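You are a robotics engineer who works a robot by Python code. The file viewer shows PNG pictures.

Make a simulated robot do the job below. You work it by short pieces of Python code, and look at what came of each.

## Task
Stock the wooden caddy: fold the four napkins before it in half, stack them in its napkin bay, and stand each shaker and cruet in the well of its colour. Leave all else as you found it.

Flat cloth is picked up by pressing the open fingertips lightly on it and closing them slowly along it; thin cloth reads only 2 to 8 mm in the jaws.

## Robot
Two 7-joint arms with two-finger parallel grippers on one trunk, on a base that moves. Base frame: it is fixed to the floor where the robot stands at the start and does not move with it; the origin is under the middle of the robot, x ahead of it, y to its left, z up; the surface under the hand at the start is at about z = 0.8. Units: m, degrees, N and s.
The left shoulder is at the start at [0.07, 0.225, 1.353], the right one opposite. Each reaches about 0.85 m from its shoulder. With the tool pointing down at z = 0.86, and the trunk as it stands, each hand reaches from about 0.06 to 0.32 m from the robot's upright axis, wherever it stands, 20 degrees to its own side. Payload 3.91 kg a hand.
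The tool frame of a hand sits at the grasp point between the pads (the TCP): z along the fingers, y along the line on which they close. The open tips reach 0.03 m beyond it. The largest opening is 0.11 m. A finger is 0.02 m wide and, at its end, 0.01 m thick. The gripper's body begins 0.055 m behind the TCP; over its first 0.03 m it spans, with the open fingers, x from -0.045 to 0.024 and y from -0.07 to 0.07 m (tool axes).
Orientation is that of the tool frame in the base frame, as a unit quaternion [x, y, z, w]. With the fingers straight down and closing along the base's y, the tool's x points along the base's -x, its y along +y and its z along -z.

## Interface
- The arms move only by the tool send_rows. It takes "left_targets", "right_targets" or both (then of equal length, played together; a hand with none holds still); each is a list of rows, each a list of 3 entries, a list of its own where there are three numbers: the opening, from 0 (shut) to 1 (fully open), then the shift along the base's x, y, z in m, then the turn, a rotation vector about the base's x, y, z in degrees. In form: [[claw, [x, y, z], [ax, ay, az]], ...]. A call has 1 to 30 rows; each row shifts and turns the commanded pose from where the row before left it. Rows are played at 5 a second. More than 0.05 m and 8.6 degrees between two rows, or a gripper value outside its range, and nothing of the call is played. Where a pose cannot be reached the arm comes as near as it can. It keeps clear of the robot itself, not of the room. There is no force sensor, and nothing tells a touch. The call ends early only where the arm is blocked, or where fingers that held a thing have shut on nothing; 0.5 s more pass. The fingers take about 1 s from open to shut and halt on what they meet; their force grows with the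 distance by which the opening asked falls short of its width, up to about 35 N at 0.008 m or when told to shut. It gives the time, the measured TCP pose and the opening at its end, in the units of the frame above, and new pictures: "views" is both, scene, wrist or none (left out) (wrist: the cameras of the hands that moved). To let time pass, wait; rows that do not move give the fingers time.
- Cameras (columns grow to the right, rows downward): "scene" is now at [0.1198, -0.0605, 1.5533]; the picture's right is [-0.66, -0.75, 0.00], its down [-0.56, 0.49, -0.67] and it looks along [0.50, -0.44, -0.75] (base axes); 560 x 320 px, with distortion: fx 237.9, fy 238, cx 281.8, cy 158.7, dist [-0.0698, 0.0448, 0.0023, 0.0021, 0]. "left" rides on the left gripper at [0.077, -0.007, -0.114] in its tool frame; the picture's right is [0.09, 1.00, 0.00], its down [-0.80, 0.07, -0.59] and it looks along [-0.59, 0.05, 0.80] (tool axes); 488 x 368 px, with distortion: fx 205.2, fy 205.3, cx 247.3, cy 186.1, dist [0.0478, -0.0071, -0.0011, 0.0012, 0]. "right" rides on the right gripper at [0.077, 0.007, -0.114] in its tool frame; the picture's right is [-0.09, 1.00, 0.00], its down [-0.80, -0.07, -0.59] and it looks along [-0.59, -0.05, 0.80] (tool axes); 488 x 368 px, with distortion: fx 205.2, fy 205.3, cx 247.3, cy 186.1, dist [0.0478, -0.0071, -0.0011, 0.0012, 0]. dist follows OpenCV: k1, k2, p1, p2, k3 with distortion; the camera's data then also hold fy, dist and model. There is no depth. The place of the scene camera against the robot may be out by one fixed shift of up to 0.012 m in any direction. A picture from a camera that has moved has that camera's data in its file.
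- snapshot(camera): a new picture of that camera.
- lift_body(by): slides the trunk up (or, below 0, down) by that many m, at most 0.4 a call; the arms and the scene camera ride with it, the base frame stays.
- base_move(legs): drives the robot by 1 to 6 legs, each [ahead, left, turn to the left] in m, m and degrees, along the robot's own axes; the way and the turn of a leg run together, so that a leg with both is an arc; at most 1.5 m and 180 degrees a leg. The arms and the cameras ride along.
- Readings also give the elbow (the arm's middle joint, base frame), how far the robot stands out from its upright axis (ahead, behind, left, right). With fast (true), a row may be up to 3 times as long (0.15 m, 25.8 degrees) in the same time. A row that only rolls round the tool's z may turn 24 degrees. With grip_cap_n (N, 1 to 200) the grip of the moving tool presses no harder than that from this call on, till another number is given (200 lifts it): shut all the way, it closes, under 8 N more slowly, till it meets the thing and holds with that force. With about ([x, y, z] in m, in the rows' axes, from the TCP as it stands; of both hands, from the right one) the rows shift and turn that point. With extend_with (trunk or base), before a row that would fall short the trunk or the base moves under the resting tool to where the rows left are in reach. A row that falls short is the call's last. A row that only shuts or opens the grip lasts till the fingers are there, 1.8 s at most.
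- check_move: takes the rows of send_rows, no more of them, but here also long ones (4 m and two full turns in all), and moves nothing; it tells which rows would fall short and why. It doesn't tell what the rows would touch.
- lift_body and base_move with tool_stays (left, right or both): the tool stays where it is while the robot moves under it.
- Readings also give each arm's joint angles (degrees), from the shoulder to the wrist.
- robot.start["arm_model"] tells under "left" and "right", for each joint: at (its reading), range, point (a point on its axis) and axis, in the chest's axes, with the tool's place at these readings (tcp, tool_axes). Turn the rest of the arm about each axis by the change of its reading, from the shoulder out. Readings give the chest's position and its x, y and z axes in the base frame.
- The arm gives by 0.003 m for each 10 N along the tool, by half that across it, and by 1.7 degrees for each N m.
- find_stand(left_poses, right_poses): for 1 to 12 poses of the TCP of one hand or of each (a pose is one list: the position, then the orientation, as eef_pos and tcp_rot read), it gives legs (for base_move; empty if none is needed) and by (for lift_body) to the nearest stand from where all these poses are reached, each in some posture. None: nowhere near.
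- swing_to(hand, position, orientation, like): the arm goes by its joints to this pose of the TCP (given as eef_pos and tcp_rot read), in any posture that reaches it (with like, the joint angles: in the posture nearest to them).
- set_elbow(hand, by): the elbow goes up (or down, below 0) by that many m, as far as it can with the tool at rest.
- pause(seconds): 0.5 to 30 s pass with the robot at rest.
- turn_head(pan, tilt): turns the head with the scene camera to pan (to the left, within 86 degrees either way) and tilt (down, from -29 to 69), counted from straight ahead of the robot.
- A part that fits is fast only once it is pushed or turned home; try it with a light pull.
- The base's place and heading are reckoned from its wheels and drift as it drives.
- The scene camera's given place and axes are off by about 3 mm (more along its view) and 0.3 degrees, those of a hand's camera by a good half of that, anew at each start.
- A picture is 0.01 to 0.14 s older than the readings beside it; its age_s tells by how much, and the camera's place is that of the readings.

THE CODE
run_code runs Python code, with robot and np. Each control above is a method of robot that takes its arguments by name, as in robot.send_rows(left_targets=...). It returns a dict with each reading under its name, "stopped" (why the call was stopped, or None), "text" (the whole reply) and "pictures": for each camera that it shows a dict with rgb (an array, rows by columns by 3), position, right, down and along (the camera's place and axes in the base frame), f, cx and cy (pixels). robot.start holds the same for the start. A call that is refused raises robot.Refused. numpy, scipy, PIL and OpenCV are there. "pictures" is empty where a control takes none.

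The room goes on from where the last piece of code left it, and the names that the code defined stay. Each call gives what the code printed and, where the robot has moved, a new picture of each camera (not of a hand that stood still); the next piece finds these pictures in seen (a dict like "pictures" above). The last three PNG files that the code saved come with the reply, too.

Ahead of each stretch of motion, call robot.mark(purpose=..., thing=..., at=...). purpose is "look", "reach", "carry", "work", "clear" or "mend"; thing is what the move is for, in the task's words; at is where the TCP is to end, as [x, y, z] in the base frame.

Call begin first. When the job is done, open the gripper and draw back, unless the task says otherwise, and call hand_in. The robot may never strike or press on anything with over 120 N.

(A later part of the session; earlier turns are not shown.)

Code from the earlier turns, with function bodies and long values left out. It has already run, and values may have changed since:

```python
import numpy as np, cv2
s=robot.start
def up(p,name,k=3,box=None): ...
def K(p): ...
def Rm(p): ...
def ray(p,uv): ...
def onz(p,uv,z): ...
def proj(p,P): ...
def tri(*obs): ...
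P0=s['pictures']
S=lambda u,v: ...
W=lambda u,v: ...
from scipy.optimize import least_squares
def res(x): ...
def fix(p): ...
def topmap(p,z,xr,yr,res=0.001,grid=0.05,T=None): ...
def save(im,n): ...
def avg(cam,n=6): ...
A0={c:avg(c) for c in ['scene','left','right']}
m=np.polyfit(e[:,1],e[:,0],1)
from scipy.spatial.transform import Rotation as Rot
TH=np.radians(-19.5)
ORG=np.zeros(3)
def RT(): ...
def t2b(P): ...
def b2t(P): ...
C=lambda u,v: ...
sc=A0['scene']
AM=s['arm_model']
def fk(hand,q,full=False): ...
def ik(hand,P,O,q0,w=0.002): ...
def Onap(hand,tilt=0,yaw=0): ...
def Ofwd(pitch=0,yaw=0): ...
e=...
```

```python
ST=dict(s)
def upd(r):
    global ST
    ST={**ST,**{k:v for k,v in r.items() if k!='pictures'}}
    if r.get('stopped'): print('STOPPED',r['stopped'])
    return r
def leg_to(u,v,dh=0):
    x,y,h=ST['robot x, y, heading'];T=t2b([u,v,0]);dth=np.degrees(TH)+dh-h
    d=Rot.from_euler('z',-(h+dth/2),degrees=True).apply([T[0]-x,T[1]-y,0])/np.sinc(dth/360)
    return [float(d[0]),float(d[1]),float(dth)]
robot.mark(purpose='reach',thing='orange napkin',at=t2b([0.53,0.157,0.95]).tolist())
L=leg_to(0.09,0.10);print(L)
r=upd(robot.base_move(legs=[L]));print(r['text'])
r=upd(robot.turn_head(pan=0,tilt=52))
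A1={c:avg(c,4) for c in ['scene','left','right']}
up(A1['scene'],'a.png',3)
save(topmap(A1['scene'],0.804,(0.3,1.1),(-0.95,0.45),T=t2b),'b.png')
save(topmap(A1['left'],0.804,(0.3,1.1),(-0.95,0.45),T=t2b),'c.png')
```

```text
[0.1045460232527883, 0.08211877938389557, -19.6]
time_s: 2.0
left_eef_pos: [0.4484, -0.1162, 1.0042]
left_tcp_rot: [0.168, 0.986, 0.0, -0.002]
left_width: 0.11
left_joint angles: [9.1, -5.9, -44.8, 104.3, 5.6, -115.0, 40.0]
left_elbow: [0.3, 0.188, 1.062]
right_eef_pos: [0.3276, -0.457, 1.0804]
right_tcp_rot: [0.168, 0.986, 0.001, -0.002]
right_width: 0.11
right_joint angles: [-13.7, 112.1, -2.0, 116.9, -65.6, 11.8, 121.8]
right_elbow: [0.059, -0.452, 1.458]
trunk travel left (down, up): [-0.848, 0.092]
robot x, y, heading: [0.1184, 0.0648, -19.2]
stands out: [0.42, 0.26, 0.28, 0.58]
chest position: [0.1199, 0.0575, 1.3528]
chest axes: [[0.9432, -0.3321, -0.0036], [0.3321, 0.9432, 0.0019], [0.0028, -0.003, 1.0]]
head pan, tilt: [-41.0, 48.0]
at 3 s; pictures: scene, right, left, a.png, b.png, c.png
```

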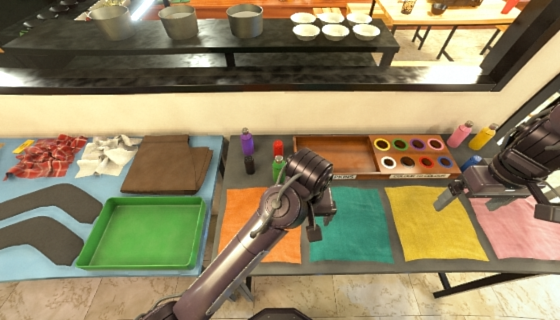

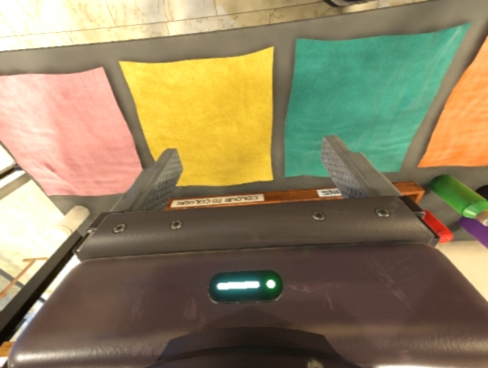

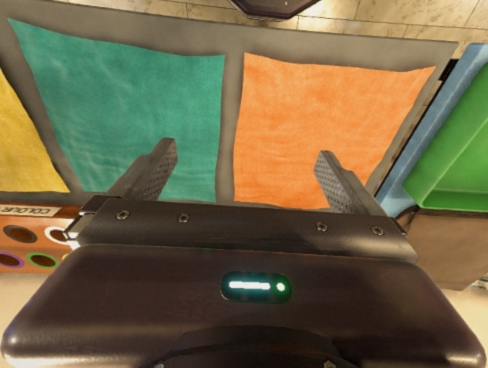

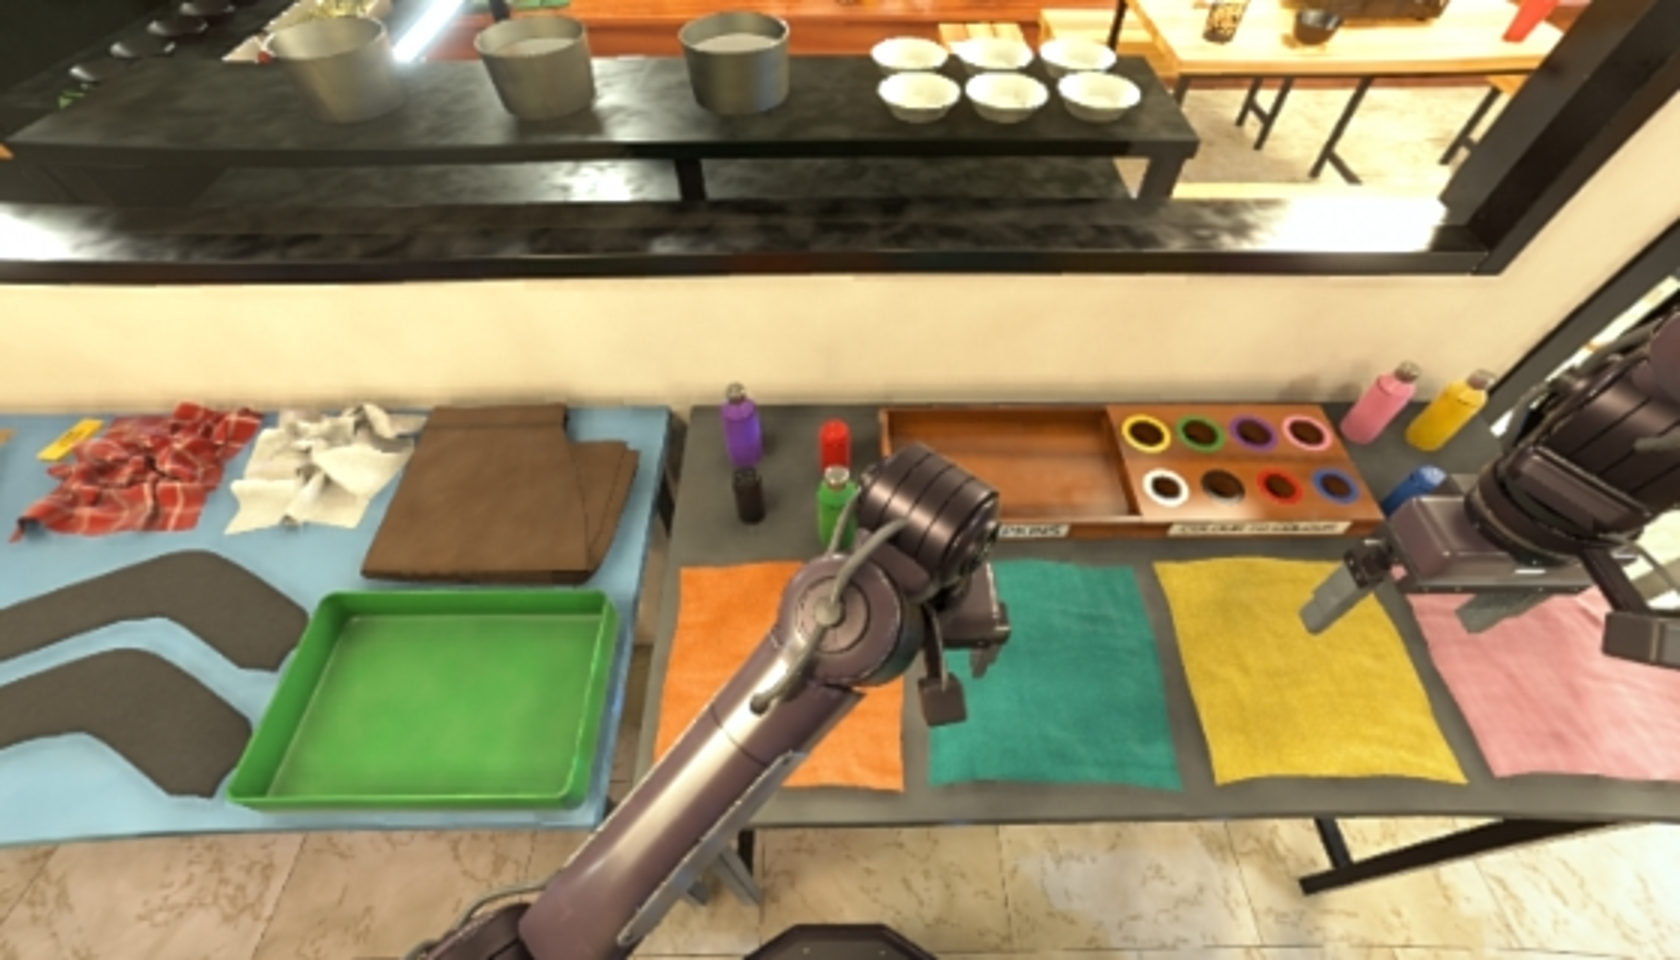

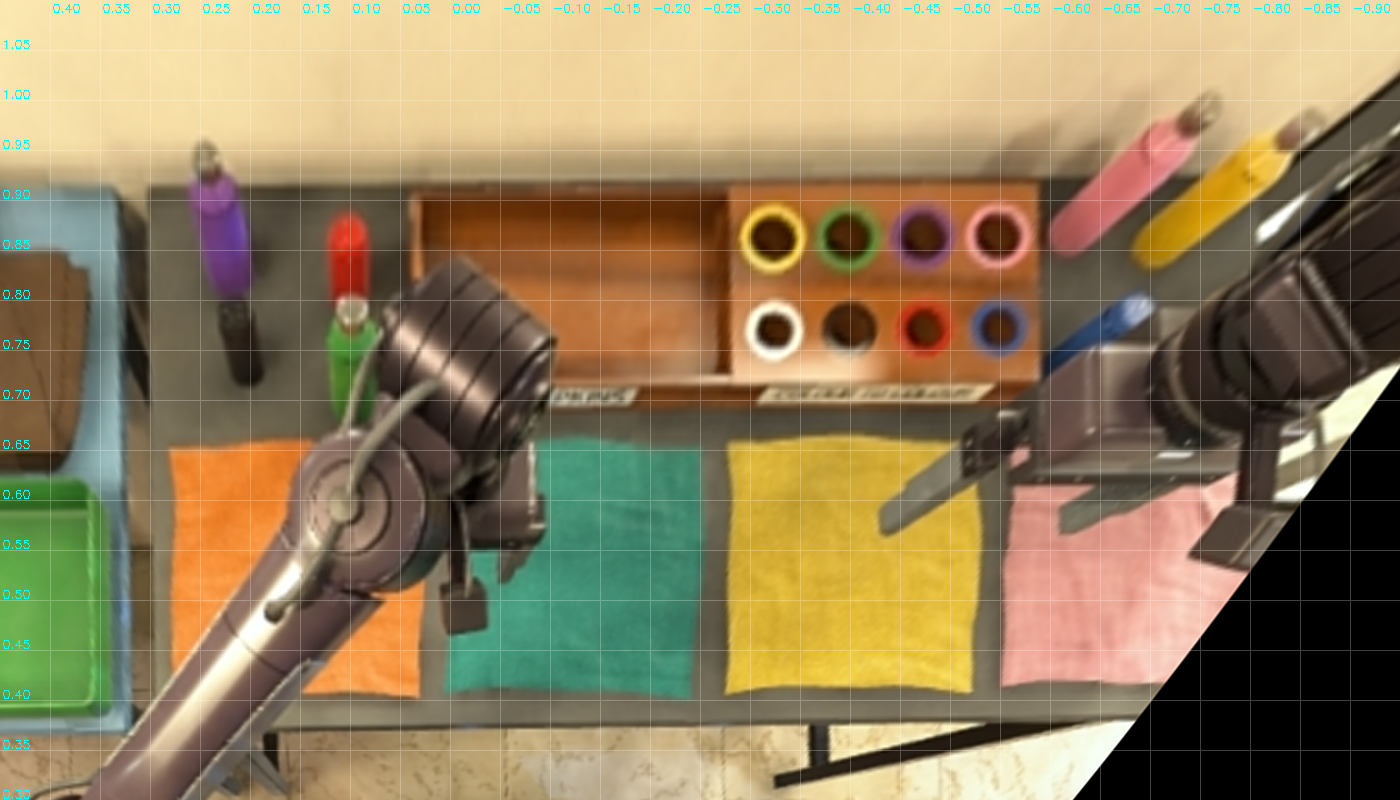

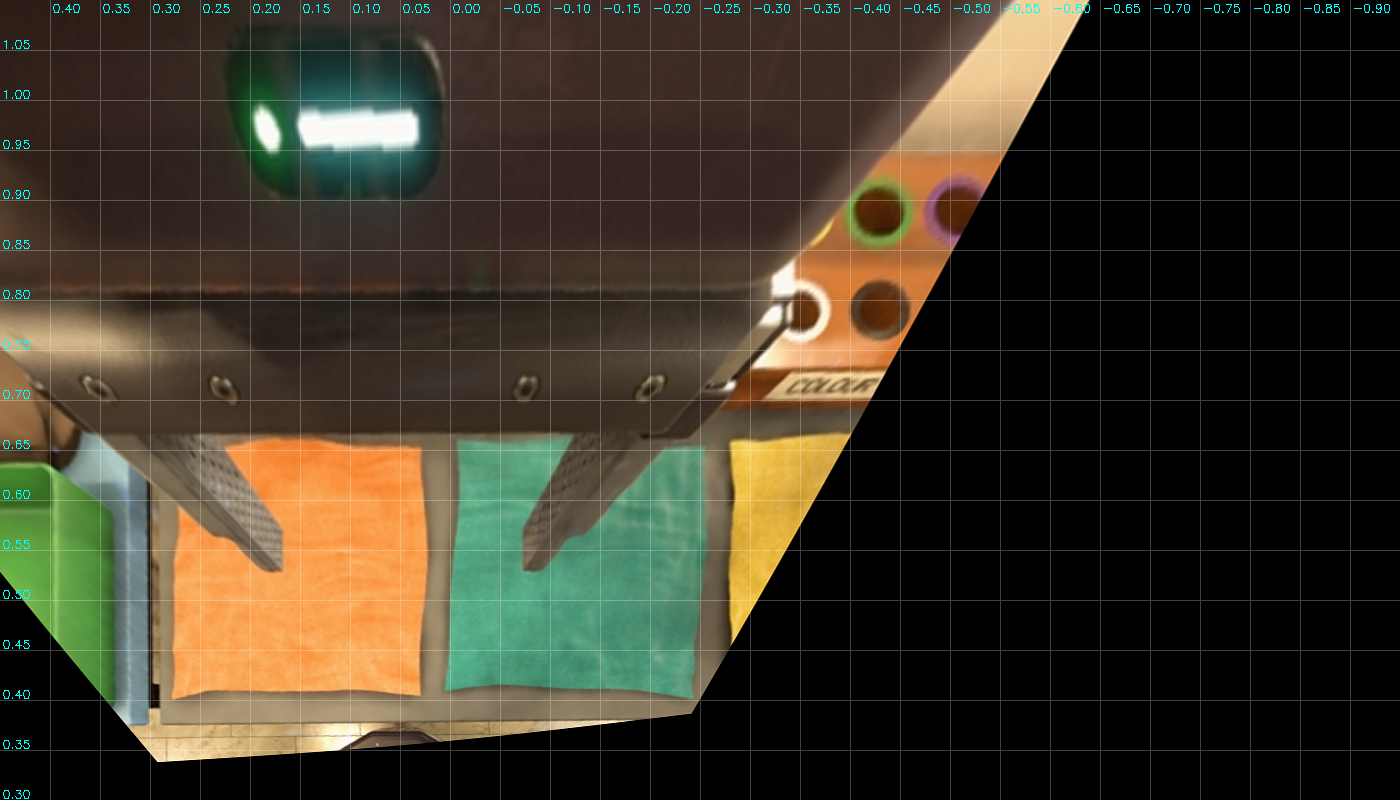

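```python
from scipy.spatial.transform import Slerp
def pose(hand,st=None):
    st=st or ST
    return np.array(st[hand+'_eef_pos']),Rot.from_quat(st[hand+'_tcp_rot']).as_matrix()
def tpose(hand):
    p,o=pose(hand);return b2t(p),RT().T@o
def tips(hand):
    p,o=tpose(hand);return p+0.03*o[:,2]
CLAW={'left':1.0,'right':1.0}
def build(hand,wps,start=None):
    # wps: (TCP table pos, table orientation, claw, n rows)
    p,o=start if start is not None else pose(hand);c=CLAW[hand];rows=[]
    for P,O,cl,n in wps:
        P=t2b(P);O=RT()@O;cl=c if cl is None else cl
        rv=Rot.from_matrix(O@o.T).as_rotvec(degrees=True)
        for i in range(n):
            rows.append([float(np.clip(c+(cl-c)*(i+1)/n,0,1)),((P-p)/n).tolist(),(rv/n).tolist()])
        p,o,c=P,O,cl
    return rows,(p,o),c
CMD={}
def go(left=None,right=None,check=False,cont=False,views='none',**kw):
    a={};ends={}
    for h,w in (('left',left),('right',right)):
        if w:
            rows,e,c=build(h,w,CMD.get(h) if cont else None);a[h+'_targets']=rows;ends[h]=(e,c)
    if check:
        r=robot.check_move(**a);print(r['text']);return r
    r=upd(robot.send_rows(**a,views=views,**kw))
    for h,(e,c) in ends.items():
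        CMD[h]=e;CLAW[h]=c;p,o=pose(h)
        print(h,'tcp',b2t(p),'err mm',((b2t(p)-b2t(e[0]))*1000).round(1),'ang',np.degrees(Rot.from_matrix(o@e[1].T).magnitude()).round(1),'w',ST[h+'_width'],ST[h+'_joint angles'])
    return r
def tcp(tip,O): return np.array(tip,float)-0.03*O[:,2]
OL,OR=Onap('left'),Onap('right')
uc,vc=0.531,0.154;D=0.085
go(left=[([uc,vc+D,0.92],OL,0.5,14)],right=[([uc,vc-D,0.92],OR,0.5,14)],check=True)
def chest(hand,P,O):
    Rc=np.array(ST['chest axes']).T
    return Rc.T@(t2b(P)-np.array(ST['chest position'])),Rc.T@RT()@O
print(np.array(ST['chest axes']))
print(fk('right',ST['right_joint angles'])[0],chest('right',*tpose('right'))[0])
```

```text
left hand would fall short: row 2, 3, 4, 5, 6, 7, 8, 9, 10, 11, 12, 13, 14 (row 2: the arm would meet the robot's body; short by 0.011 m and 4.0 degrees; another posture of the arm reaches the last pose; with extend_with the robot looks for a place from which the rows are in reach)
right hand would fall short: row 9, 10, 11, 12, 13, 14 (row 9: joint 1, 2 at its end (1 is at the shoulder); short by 0.022 m and 4.0 degrees; the last pose is in reach with the trunk moved by -0.35 m; with extend_with the robot looks for a place from which the rows are in reach)
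[[ 0.9431 -0.3324 -0.0028]
 [ 0.3324  0.9431  0.0023]
 [ 0.0019 -0.0031  1.    ]]
[ 0.3645 -0.4148 -0.268 ] [ 0.3675 -0.4169 -0.2702]
at 3 s; pictures: scene
```

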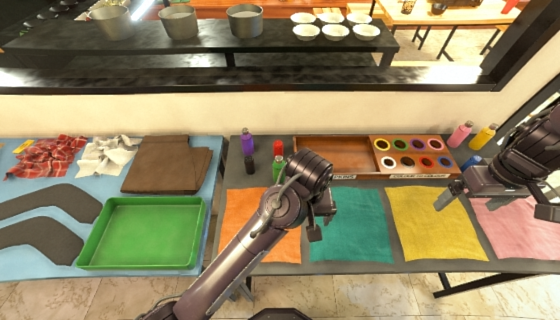

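```python
def quat(O): return Rot.from_matrix(RT()@O).as_quat().tolist()
def iks(hand,P,O,q0,w=0.002):
    q,e,a=ik(hand,*chest(hand,P,O),np.array(q0,float),w);return q,e,a
ql,e,a=iks('left',[uc,vc+D,0.93],OL,[5,30,-40,100,0,-80,-60],0.02);print(ql,e,a)
for q0 in ([5,30,-40,100,0,-80,-60],[5,30,40,100,0,-80,60],[5,30,40,100,0,80,60],[5,30,-40,100,0,80,-60],[5,30,-40,100,0,80,60]):
    qr,e,a=iks('right',[uc,vc-D,0.93],OR,q0,0.02);print(qr.round(0),round(e,4),round(a,1),fk('right',qr,True)[2][3])
print(fk('left',ql,True)[2][3])
for h in ('left','right'):
    print(h,fk(h,np.zeros(7),True))
```

```text
[   2.7132    3.525   -18.8222  102.0833   17.38   -104.0176  -88.2812] 0.00024188327823443362 0.13339506802104195
[  10.   -1.  -34.   94.   19. -103.  -75.] 0.0002 0.1 [ 0.1345 -0.2046 -0.2914]
[  4. -23. -10.  92.  84. -80. 172.] 0.0527 28.9 [ 0.108  -0.102  -0.2717]
[  85.   13. -114.   87.  -64.   -4.   74.] 0.0001 0.1 [ 0.3608 -0.2717 -0.0324]
[  85.   13. -114.   87.  -64.   -4.   74.] 0.0001 0.1 [ 0.3609 -0.2714 -0.0319]
[  85.   13. -115.   87.  -64.   -3.   75.] 0.0001 0.1 [ 0.3612 -0.2707 -0.0304]
[ 0.1002  0.2394 -0.2987]
left (array([ 0.0687,  0.2262, -0.8501]), array([[-1.    , -0.    ,  0.0028],
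       [-0.    ,  1.    , -0.0022],
       [-0.0028, -0.0022, -1.    ]]), array([[ 0.0662,  0.1581,  0.    ],
       [ 0.0662,  0.2281, -0.0001],
       [ 0.0665,  0.2279, -0.0901],
       [ 0.0872,  0.2274, -0.3001],
       [ 0.068 ,  0.2268, -0.585 ],
       [ 0.0681,  0.2266, -0.6601],
       [ 0.0683,  0.2265, -0.7151]]))
right (array([ 0.0685, -0.2237, -0.8491]), array([[-1.    ,  0.    ,  0.0028],
       [ 0.    ,  1.    , -0.0022],
       [-0.0028, -0.0022, -1.    ]]), array([[ 0.0662, -0.1519,  0.0007],
       [ 0.0662, -0.2219,  0.0009],
       [ 0.0665, -0.2221, -0.0892],
       [ 0.087 , -0.2226, -0.2991],
       [ 0.0677, -0.2231, -0.5842],
       [ 0.0679, -0.2233, -0.6591],
       [ 0.0681, -0.2234, -0.7141]]))
at 3 s; pictures: none, as the robot has not moved
```

```python
def ikj2(hand,P,O,j2,q0):
    Pc,Oc=chest(hand,P,O);rg=np.array(AM[hand]['range'])
    def f(q):
        p,o=fk(hand,q);return np.concatenate([(p-Pc)*10,Rot.from_matrix(o@Oc.T).as_rotvec()*2,[(q[1]-j2)*0.002]])
    r=least_squares(f,np.array(q0,float),bounds=(rg[:,0],rg[:,1]),x_scale=50);return r.x,np.linalg.norm(r.fun[:6])
ql,e=ikj2('left',[uc,vc+D,0.93],OL,25,[5,30,-40,100,0,-80,-60]);print(ql,e)
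qr,e=ikj2('right',[uc,vc-D,0.93],OR,20,[5,30,-40,100,0,-80,-60]);print(qr,e)
def swing(hand,P,O,like=None):
    kw={} if like is None else {'like':[float(x) for x in like]}
    r=upd(robot.swing_to(hand=hand,position=t2b(P).tolist(),orientation=quat(O),**kw))
    CMD[hand]=(t2b(P),RT()@O);print(hand,tpose(hand)[0],ST[hand+'_joint angles'],ST['time_s']);return r
robot.mark(purpose='reach',thing='orange napkin',at=t2b([uc,vc+D,0.93]).tolist())
swing('left',[uc,vc+D,0.93],OL,ql)
robot.mark(purpose='reach',thing='orange napkin',at=t2b([uc,vc-D,0.93]).tolist())
swing('right',[uc,vc-D,0.93],OR,qr)
A2={c:avg(c,3) for c in ['scene','left','right']}
save(np.hstack([topmap(A2[c],0.804,(0.33,0.75),(-0.08,0.38),res=0.0007,T=t2b) for c in ('left','right')]),'a.png')
```

```text
[  18.4562   16.3879  -45.0692   93.5435   77.6862 -115.     -124.6211] 0.0009418112487046118
[  26.7802    4.3984  -58.1332   82.3527   81.8729 -115.     -116.3916] 0.001560540879936432
left [0.5312 0.2388 0.9302] [14.6, 14.9, -40.4, 96.3, 69.7, -111.9, -120.0] 7.8
right [0.5308 0.0685 0.9301] [19.9, 3.4, -50.2, 88.0, 64.6, -109.2, -105.1] 13.8
at 14 s; pictures: scene, right, left, a.png
```

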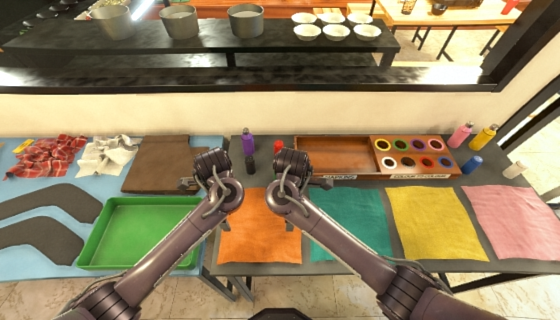

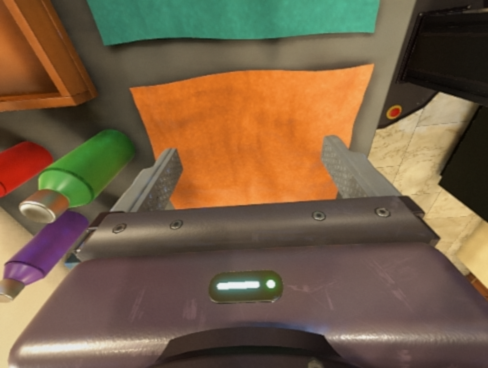

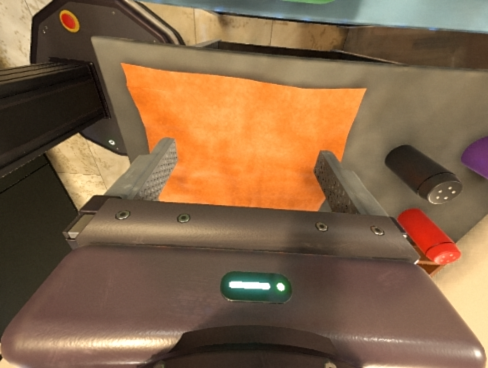

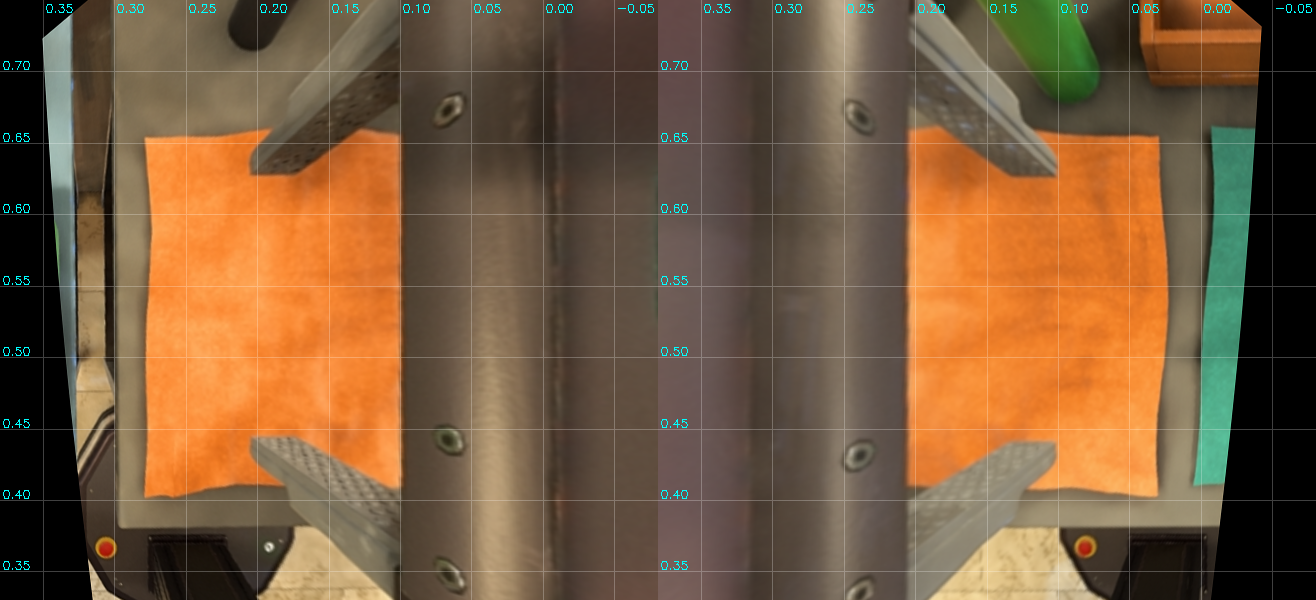

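```python
def corner(p,uv,col,rad=14):
    # sub-pixel corner by colour mask and two fitted lines is noisy; use cornerSubPix on chroma
    im=p['rgb'].astype(np.float32);g=(im.max(2)-im.min(2))
    c=np.array([[uv]],np.float32);cv2.cornerSubPix(g,c,(4,4),(-1,-1),(3,40,0.001));return c[0,0]
def find(p,T): return corner(p,proj(p,t2b(T))[0],None)
for nm,T,ps in [('NL',[.403,.279,.804],[A2['left'],A1['left']]),('NR',[.403,.030,.804],[A2['right'],A1['left']]),('FR',[.654,.030,.804],[A2['right'],A1['left'],A1['right']]),('tFL',[.661,-.008,.804],[A2['right'],A1['left'],A1['right']]),('tNL',[.411,.005,.804],[A2['right'],A1['left'],A1['right']])]:
    X,e=tri(*[(p,find(p,T)) for p in ps]);print(nm,b2t(X),e)
uc=0.5305
go(left=[([uc,vc+D,0.834],OL,0.45,6),([uc,vc+D,0.90],OL,0,4),([uc,vc+D,1.0],Onap('left',15),0,6)],right=[([uc,vc-D,0.834],OR,0.45,6),([uc,vc-D,0.90],OR,0,4),([uc,vc-D,1.0],Onap('right',15),0,6)],check=True)
```

```text
NL [0.4013 0.2789 0.8025] [0.0003, 0.0003]
NR [0.4044 0.0301 0.8067] [0.0, 0.0]
FR [0.6519 0.0298 0.806 ] [0.0015, 0.0009, 0.0008]
tFL [ 0.657  -0.0079  0.807 ] [0.0022, 0.0021, 0.0006]
tNL [0.4106 0.0049 0.805 ] [0.001, 0.0005, 0.0012]
every row is in reach
at 14 s; pictures: scene
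```

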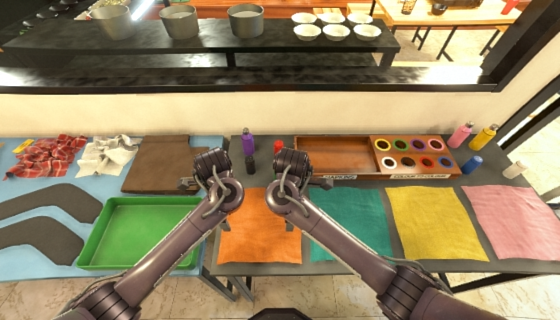

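```python
robot.mark(purpose='reach',thing='orange napkin',at=t2b([uc,vc-D,0.832]).tolist())
def both(u,v,z,cl,n,tilt=0,D_=None,tip=False):
    d=D if D_ is None else D_
    o=[]
    for h,sg in (('left',1),('right',-1)):
        O=Onap(h,tilt);P=np.array([u,v+sg*d,z]);o.append((tcp(P,O) if tip else P,O,cl,n))
    return o
def go2(ws,**kw): return go(left=[w[0] for w in ws],right=[w[1] for w in ws],**kw)
go2([both(uc,vc,0.85,0.45,4),both(uc,vc,0.836,0.45,2)])
r=go2([both(uc,vc,0.833,0.45,1)],cont=True,views='wrist')
```

```text
left tcp [0.5311 0.2386 0.8359] err mm [ 0.6 -0.4 -0.1] ang 0.3 w 0.0492 [5.4, -4.8, -20.1, 82.0, 61.4, -87.2, -130.9]
right tcp [0.5305 0.0692 0.8359] err mm [ 0.   0.2 -0.1] ang 0.2 w 0.049 [8.0, -7.6, -32.7, 76.9, 42.1, -87.0, -98.6]
left tcp [0.5306 0.2383 0.8333] err mm [ 0.1 -0.7  0.3] ang 0.3 w 0.0492 [5.3, -5.3, -19.6, 81.6, 60.9, -86.5, -130.9]
right tcp [0.5304 0.0695 0.8331] err mm [-0.1  0.5  0.1] ang 0.2 w 0.049 [8.0, -7.9, -32.3, 76.4, 41.8, -86.4, -98.6]
at 17 s; pictures: scene, right, left
```

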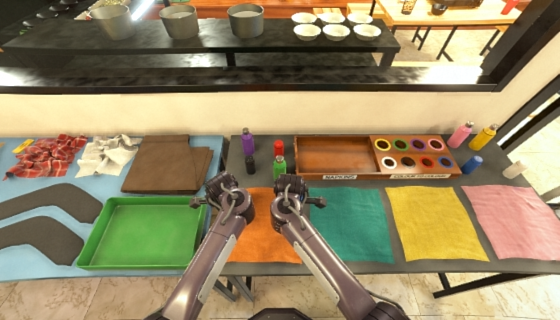

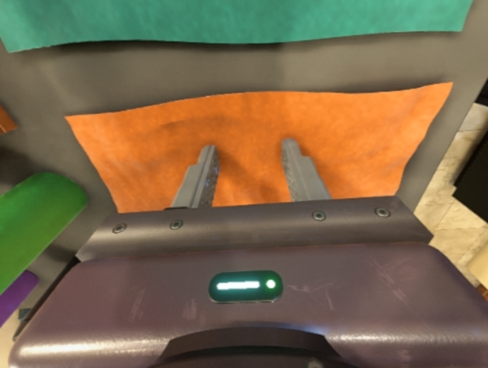

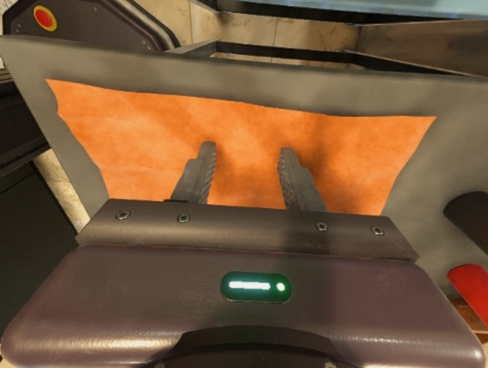

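```python
A3={c:seen[c] for c in ('left','right')}
for nm,T,h in [('NL',[.403,.279,.804],'left'),('FL',[.653,.279,.804],'left'),('NR',[.403,.030,.804],'right'),('FR',[.654,.030,.804],'right')]:
    X,e=tri(*[(p,find(p,T)) for p in (A2[h],A3[h])]);print(nm,b2t(X),e)
r=go2([both(uc,vc,0.831,0.45,1)],cont=True)
```

```text
NL [0.4013 0.2785 0.802 ] [0.0002, 0.0002]
FL [0.6538 0.279  0.8044] [0.0001, 0.0001]
NR [0.404  0.0305 0.8058] [0.0002, 0.0002]
FR [0.6562 0.0307 0.8009] [0.0003, 0.0003]
left tcp [0.5307 0.2383 0.8314] err mm [ 0.2 -0.7  0.4] ang 0.2 w 0.0492 [5.1, -5.7, -19.1, 81.4, 60.5, -86.0, -131.0]
right tcp [0.5305 0.069  0.8311] err mm [-0.   0.   0.1] ang 0.2 w 0.049 [7.8, -8.1, -32.0, 76.1, 41.6, -86.0, -98.7]
at 18 s; pictures: scene
```

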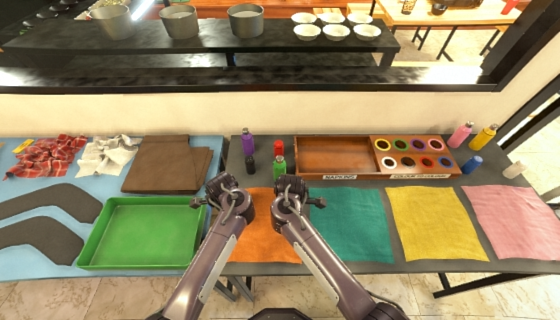

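```python
r=go2([both(uc,vc,0.829,0.45,1)],cont=True,views='wrist')
print(ST['chest position'])
```

```text
left tcp [0.5307 0.2384 0.8311] err mm [ 0.2 -0.6  2.1] ang 0.2 w 0.0492 [5.1, -5.9, -18.8, 81.3, 60.3, -85.6, -131.0]
right tcp [0.5304 0.069  0.831 ] err mm [-0.1  0.   2. ] ang 0.1 w 0.049 [7.9, -8.1, -32.0, 76.0, 41.6, -85.9, -98.6]
[0.1198, 0.0607, 1.3528]
at 18 s; pictures: scene
```

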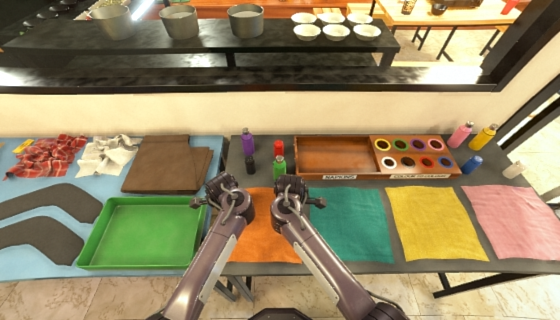

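```python
robot.mark(purpose='work',thing='orange napkin',at=t2b([uc,vc-D,0.83]).tolist())
r=go2([both(uc,vc,0.8295,0.0,9)],cont=True,views='wrist')
print(ST['time_s'])
save(np.hstack([cv2.resize(r['pictures'][c]['rgb'][40:230],None,fx=1.6,fy=1.6,interpolation=cv2.INTER_CUBIC) for c in ('left','right')]),'a.png')
```

```text
left tcp [0.5301 0.2382 0.8311] err mm [-0.4 -0.8  1.6] ang 0.2 w 0.0018 [5.2, -5.6, -19.2, 81.2, 60.4, -86.0, -130.8]
right tcp [0.531  0.0692 0.8311] err mm [0.5 0.2 1.6] ang 0.3 w 0.0018 [7.8, -8.3, -31.6, 76.0, 41.1, -85.7, -98.8]
22.2
at 22 s; pictures: scene, right, left, a.png
```

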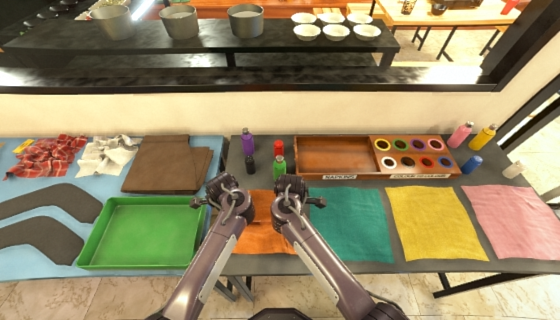

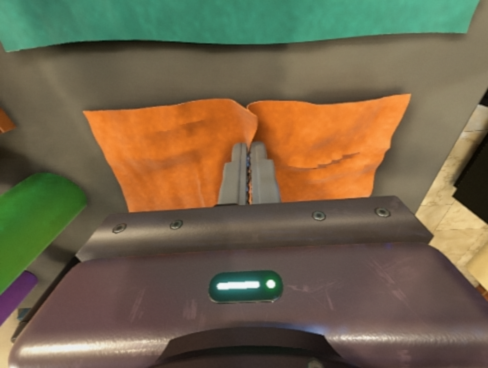

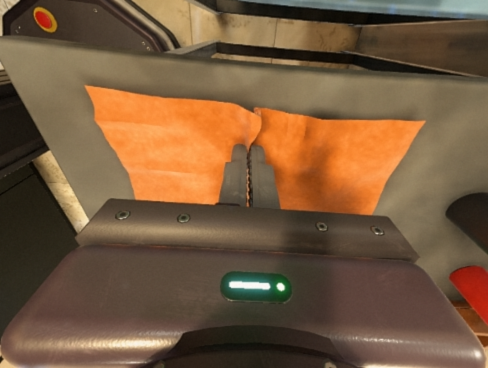

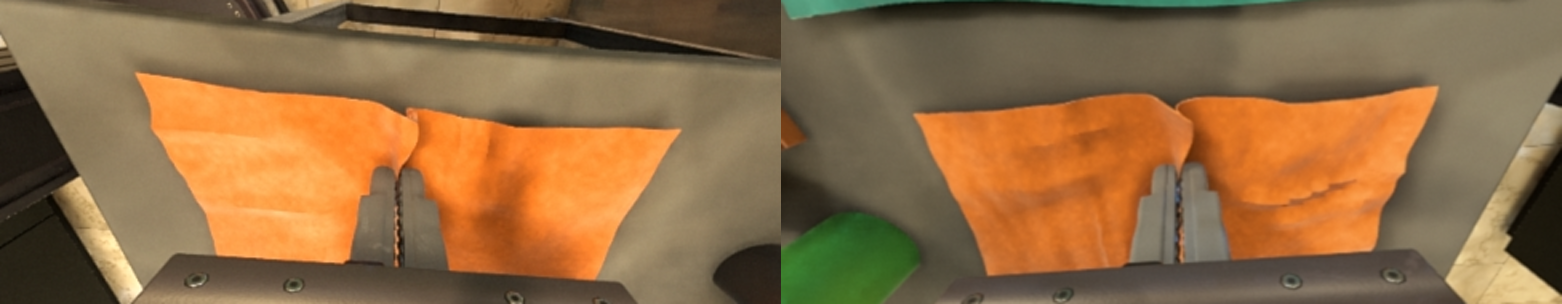

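```python
robot.mark(purpose='work',thing='orange napkin',at=t2b([uc,vc-D,1.0]).tolist())
ws=[both(uc,vc,0.85,0,2),both(uc,vc,0.93,0,4),both(uc+0.01,vc,1.0,0,4,tilt=10)]
go2(ws,cont=True,check=True)
r=go2(ws,cont=True,views='both')
def wr(r,n='a.png',k=1.6,rows=(0,230)):
    ps=r['pictures'] if 'pictures' in r else r
    save(np.hstack([cv2.resize(ps[c]['rgb'][rows[0]:rows[1]],None,fx=k,fy=k,interpolation=cv2.INTER_CUBIC) for c in ('left','right') if c in ps]),n)
wr(r);up(r['pictures']['scene'],'b.png',5,(160,120,400,300))
```

```text
every row is in reach
left tcp [0.5408 0.2387 1.0009] err mm [ 0.3 -0.3  0.9] ang 0.2 w 0.0018 [14.4, 19.9, -39.8, 111.4, 58.2, -111.2, -105.7]
right tcp [0.5408 0.0697 1.0006] err mm [0.3 0.7 0.6] ang 0.4 w 0.0018 [19.3, 8.3, -48.7, 104.0, 42.9, -108.6, -83.4]
at 25 s; pictures: scene, right, left, a.png, b.png
```

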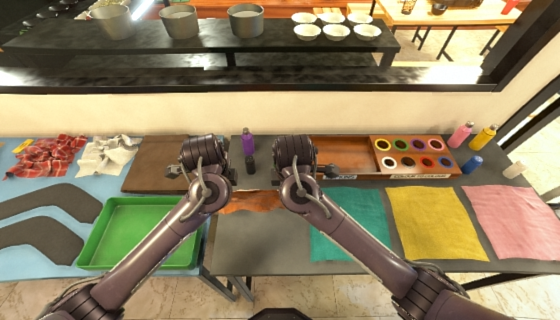

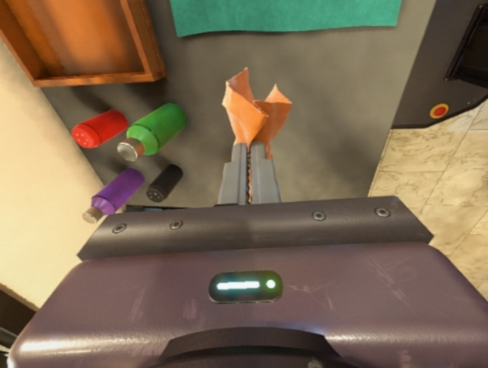

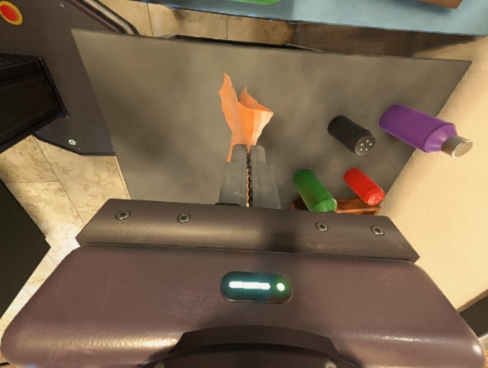

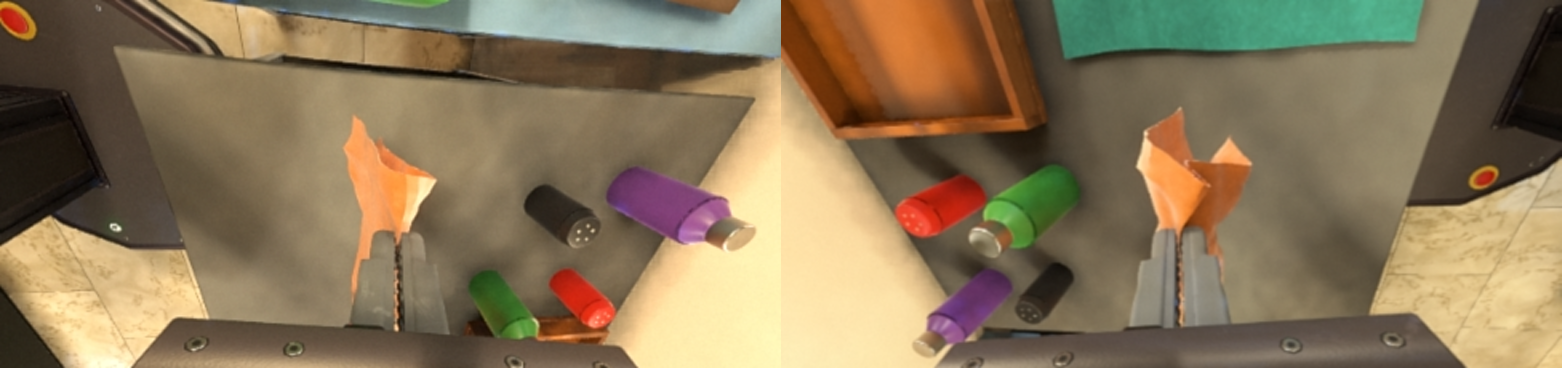

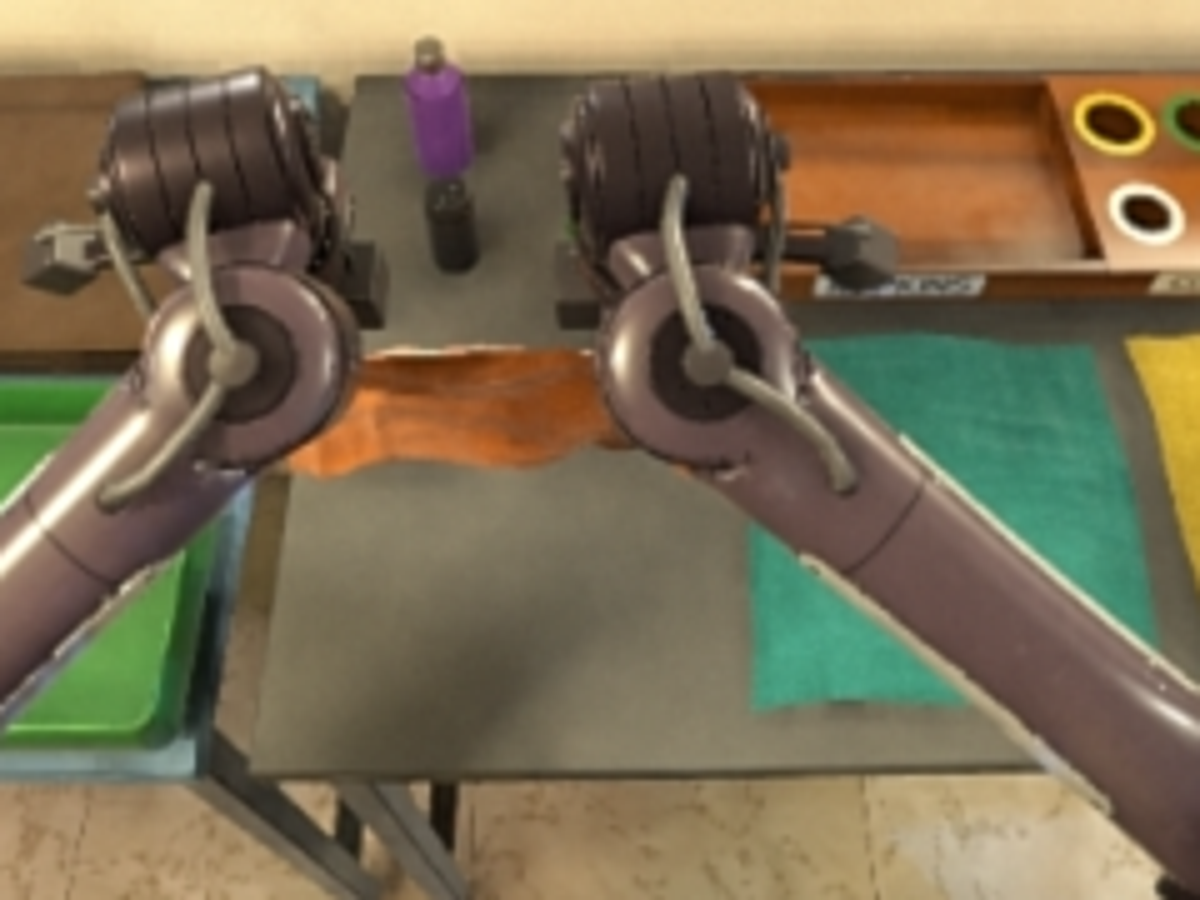

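```python
A4={c:r['pictures'][c] for c in ('left','right')};A4['scene']=fix(r['pictures']['scene'])
VB=-0.1185
robot.mark(purpose='carry',thing='orange napkin',at=t2b([0.61,VB-D,1.0]).tolist())
r=upd(robot.base_move(legs=[leg_to(0.16,VB)]));print(r['text'])
A5={c:avg(c,3) for c in ['scene','left','right']}
save(topmap(A5['scene'],0.84,(0.35,1.0),(-0.85,0.35),T=t2b),'a.png')
save(np.hstack([topmap(A5[c],0.84,(0.45,0.95),(-0.45,0.2),res=0.0008,T=t2b) for c in ('left','right')]),'b.png')
```

```text
time_s: 27.3
left_eef_pos: [0.5804, -0.1869, 1.0008]
left_tcp_rot: [0.815, 0.573, 0.049, 0.07]
left_width: 0.0018
left_joint angles: [14.5, 19.8, -39.9, 111.2, 58.1, -111.4, -105.7]
left_elbow: [0.361, 0.077, 1.079]
right_eef_pos: [0.5232, -0.3461, 0.9999]
right_tcp_rot: [-0.575, 0.814, -0.072, 0.053]
right_width: 0.0018
right_joint angles: [19.1, 8.5, -48.8, 104.3, 42.9, -108.2, -83.4]
right_elbow: [0.191, -0.467, 1.075]
trunk travel left (down, up): [-0.848, 0.092]
robot x, y, heading: [0.107, -0.1612, -19.8]
stands out: [0.5, 0.26, 0.39, 0.32]
chest position: [0.1116, -0.1686, 1.3525]
chest axes: [[0.9418, -0.3362, -0.0037], [0.3362, 0.9418, 0.0006], [0.0033, -0.0018, 1.0]]
head pan, tilt: [-0.1, 52.0]
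at 28 s; pictures: scene, right, left, a.png, b.png
```

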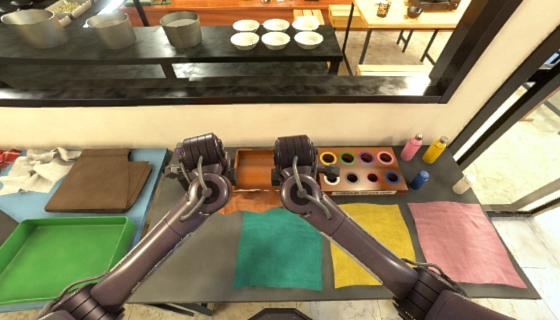

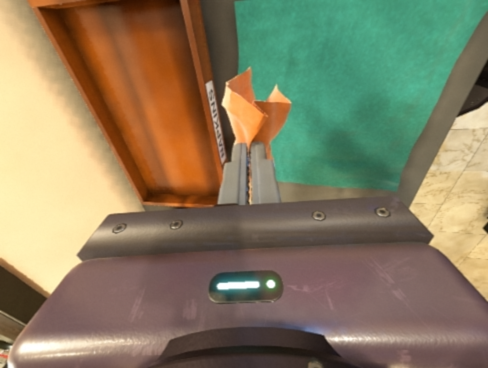

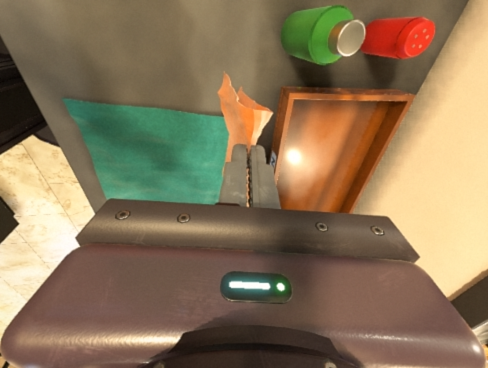

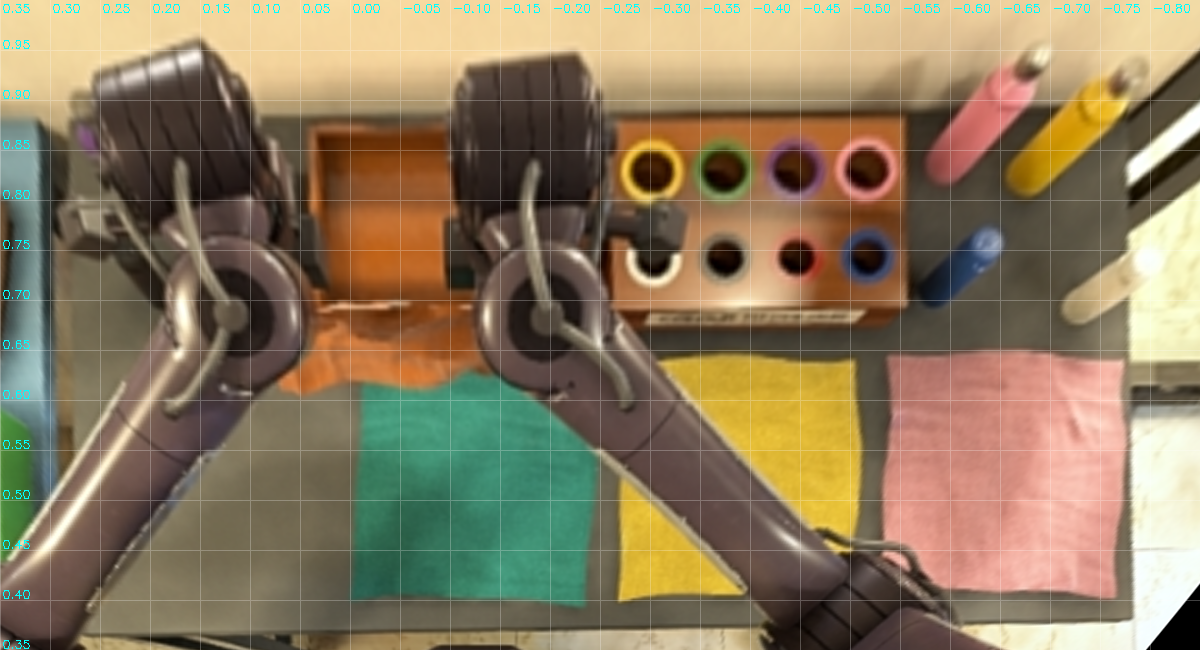

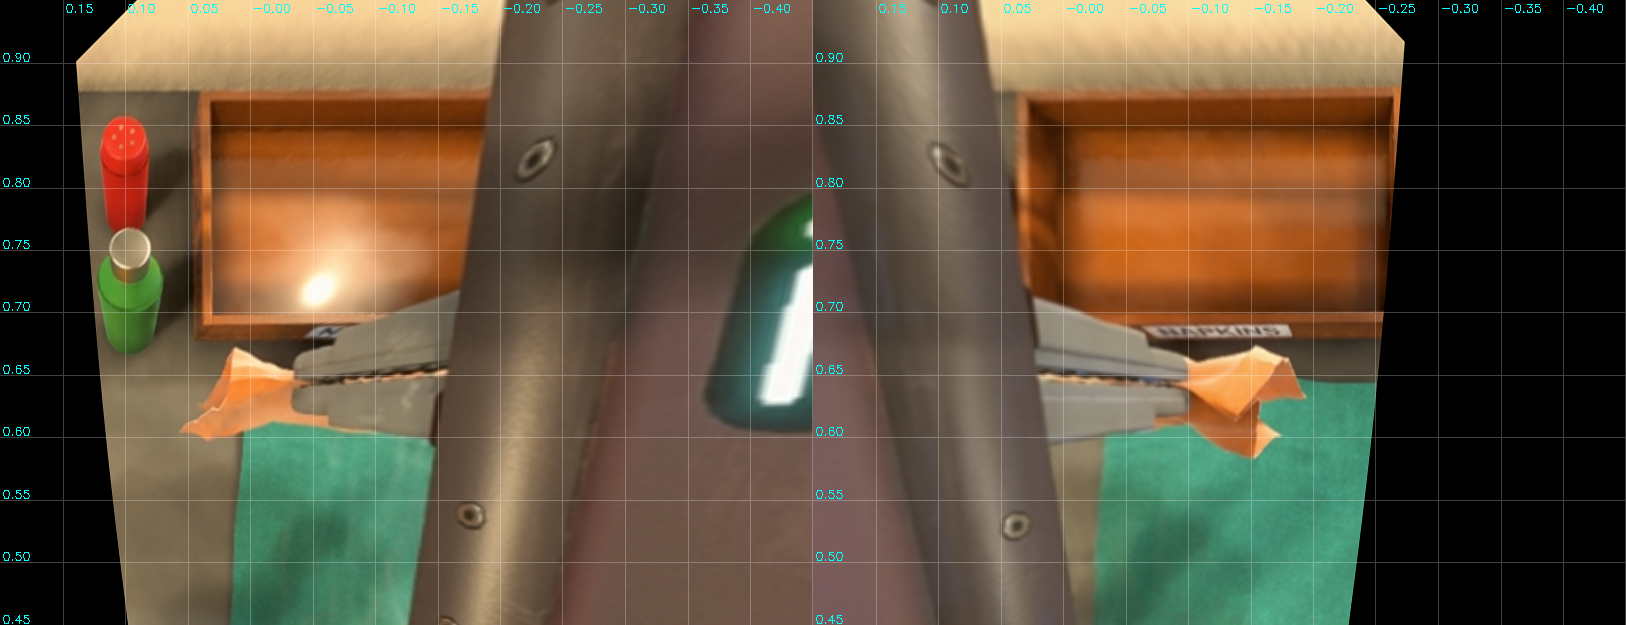

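```python
def rayt(p,uv):
    o,d=ray(p,uv);return b2t(o),d@RT()
def edge_rows(p,col,r0,r1):
    g=p['rgb'][r0:r1,col-2:col+3].astype(float).mean((1,2));return g
for nm,p,col,r0,r1 in (('A1',A1['scene'],200,70,140),('A5',A5['scene'],400,80,150)):
    print(nm,dict(zip(range(r0,r1),edge_rows(p,col,r0,r1).round().astype(int).tolist())))
up(A5['right'],'a.png',6,(0,200,160,368));up(A5['left'],'b.png',6,(328,200,488,368))
```

```text
A1 {70: 48, 71: 47, 72: 49, 73: 54, 74: 59, 75: 61, 76: 53, 77: 52, 78: 52, 79: 52, 80: 51, 81: 51, 82: 48, 83: 42, 84: 54, 85: 68, 86: 33, 87: 28, 88: 28, 89: 28, 90: 27, 91: 23, 92: 80, 93: 199, 94: 211, 95: 214, 96: 217, 97: 222, 98: 224, 99: 224, 100: 224, 101: 224, 102: 224, 103: 223, 104: 222, 105: 223, 106: 223, 107: 223, 108: 222, 109: 222, 110: 223, 111: 222, 112: 221, 113: 220, 114: 220, 115: 220, 116: 219, 117: 219, 118: 218, 119: 218, 120: 218, 121: 217, 122: 216, 123: 216, 124: 215, 125: 214, 126: 214, 127: 213, 128: 209, 129: 205, 130: 197, 131: 188, 132: 168, 133: 154, 134: 145, 135: 143, 136: 140, 137: 146, 138: 149, 139: 152}
A5 {80: 144, 81: 133, 82: 138, 83: 147, 84: 151, 85: 155, 86: 152, 87: 161, 88: 188, 89: 214, 90: 233, 91: 240, 92: 242, 93: 244, 94: 243, 95: 149, 96: 60, 97: 44, 98: 46, 99: 45, 100: 43, 101: 41, 102: 46, 103: 115, 104: 187, 105: 190, 106: 192, 107: 193, 108: 197, 109: 200, 110: 201, 111: 202, 112: 202, 113: 202, 114: 202, 115: 202, 116: 203, 117: 203, 118: 203, 119: 202, 120: 203, 121: 203, 122: 202, 123: 201, 124: 201, 125: 202, 126: 201, 127: 200, 128: 199, 129: 196, 130: 193, 131: 189, 132: 186, 133: 183, 134: 179, 135: 175, 136: 172, 137: 166, 138: 158, 139: 150, 140: 131, 141: 114, 142: 100, 143: 95, 144: 90, 145: 60, 146: 39, 147: 39, 148: 40, 149: 46}
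at 28 s; pictures: a.png, b.png
```

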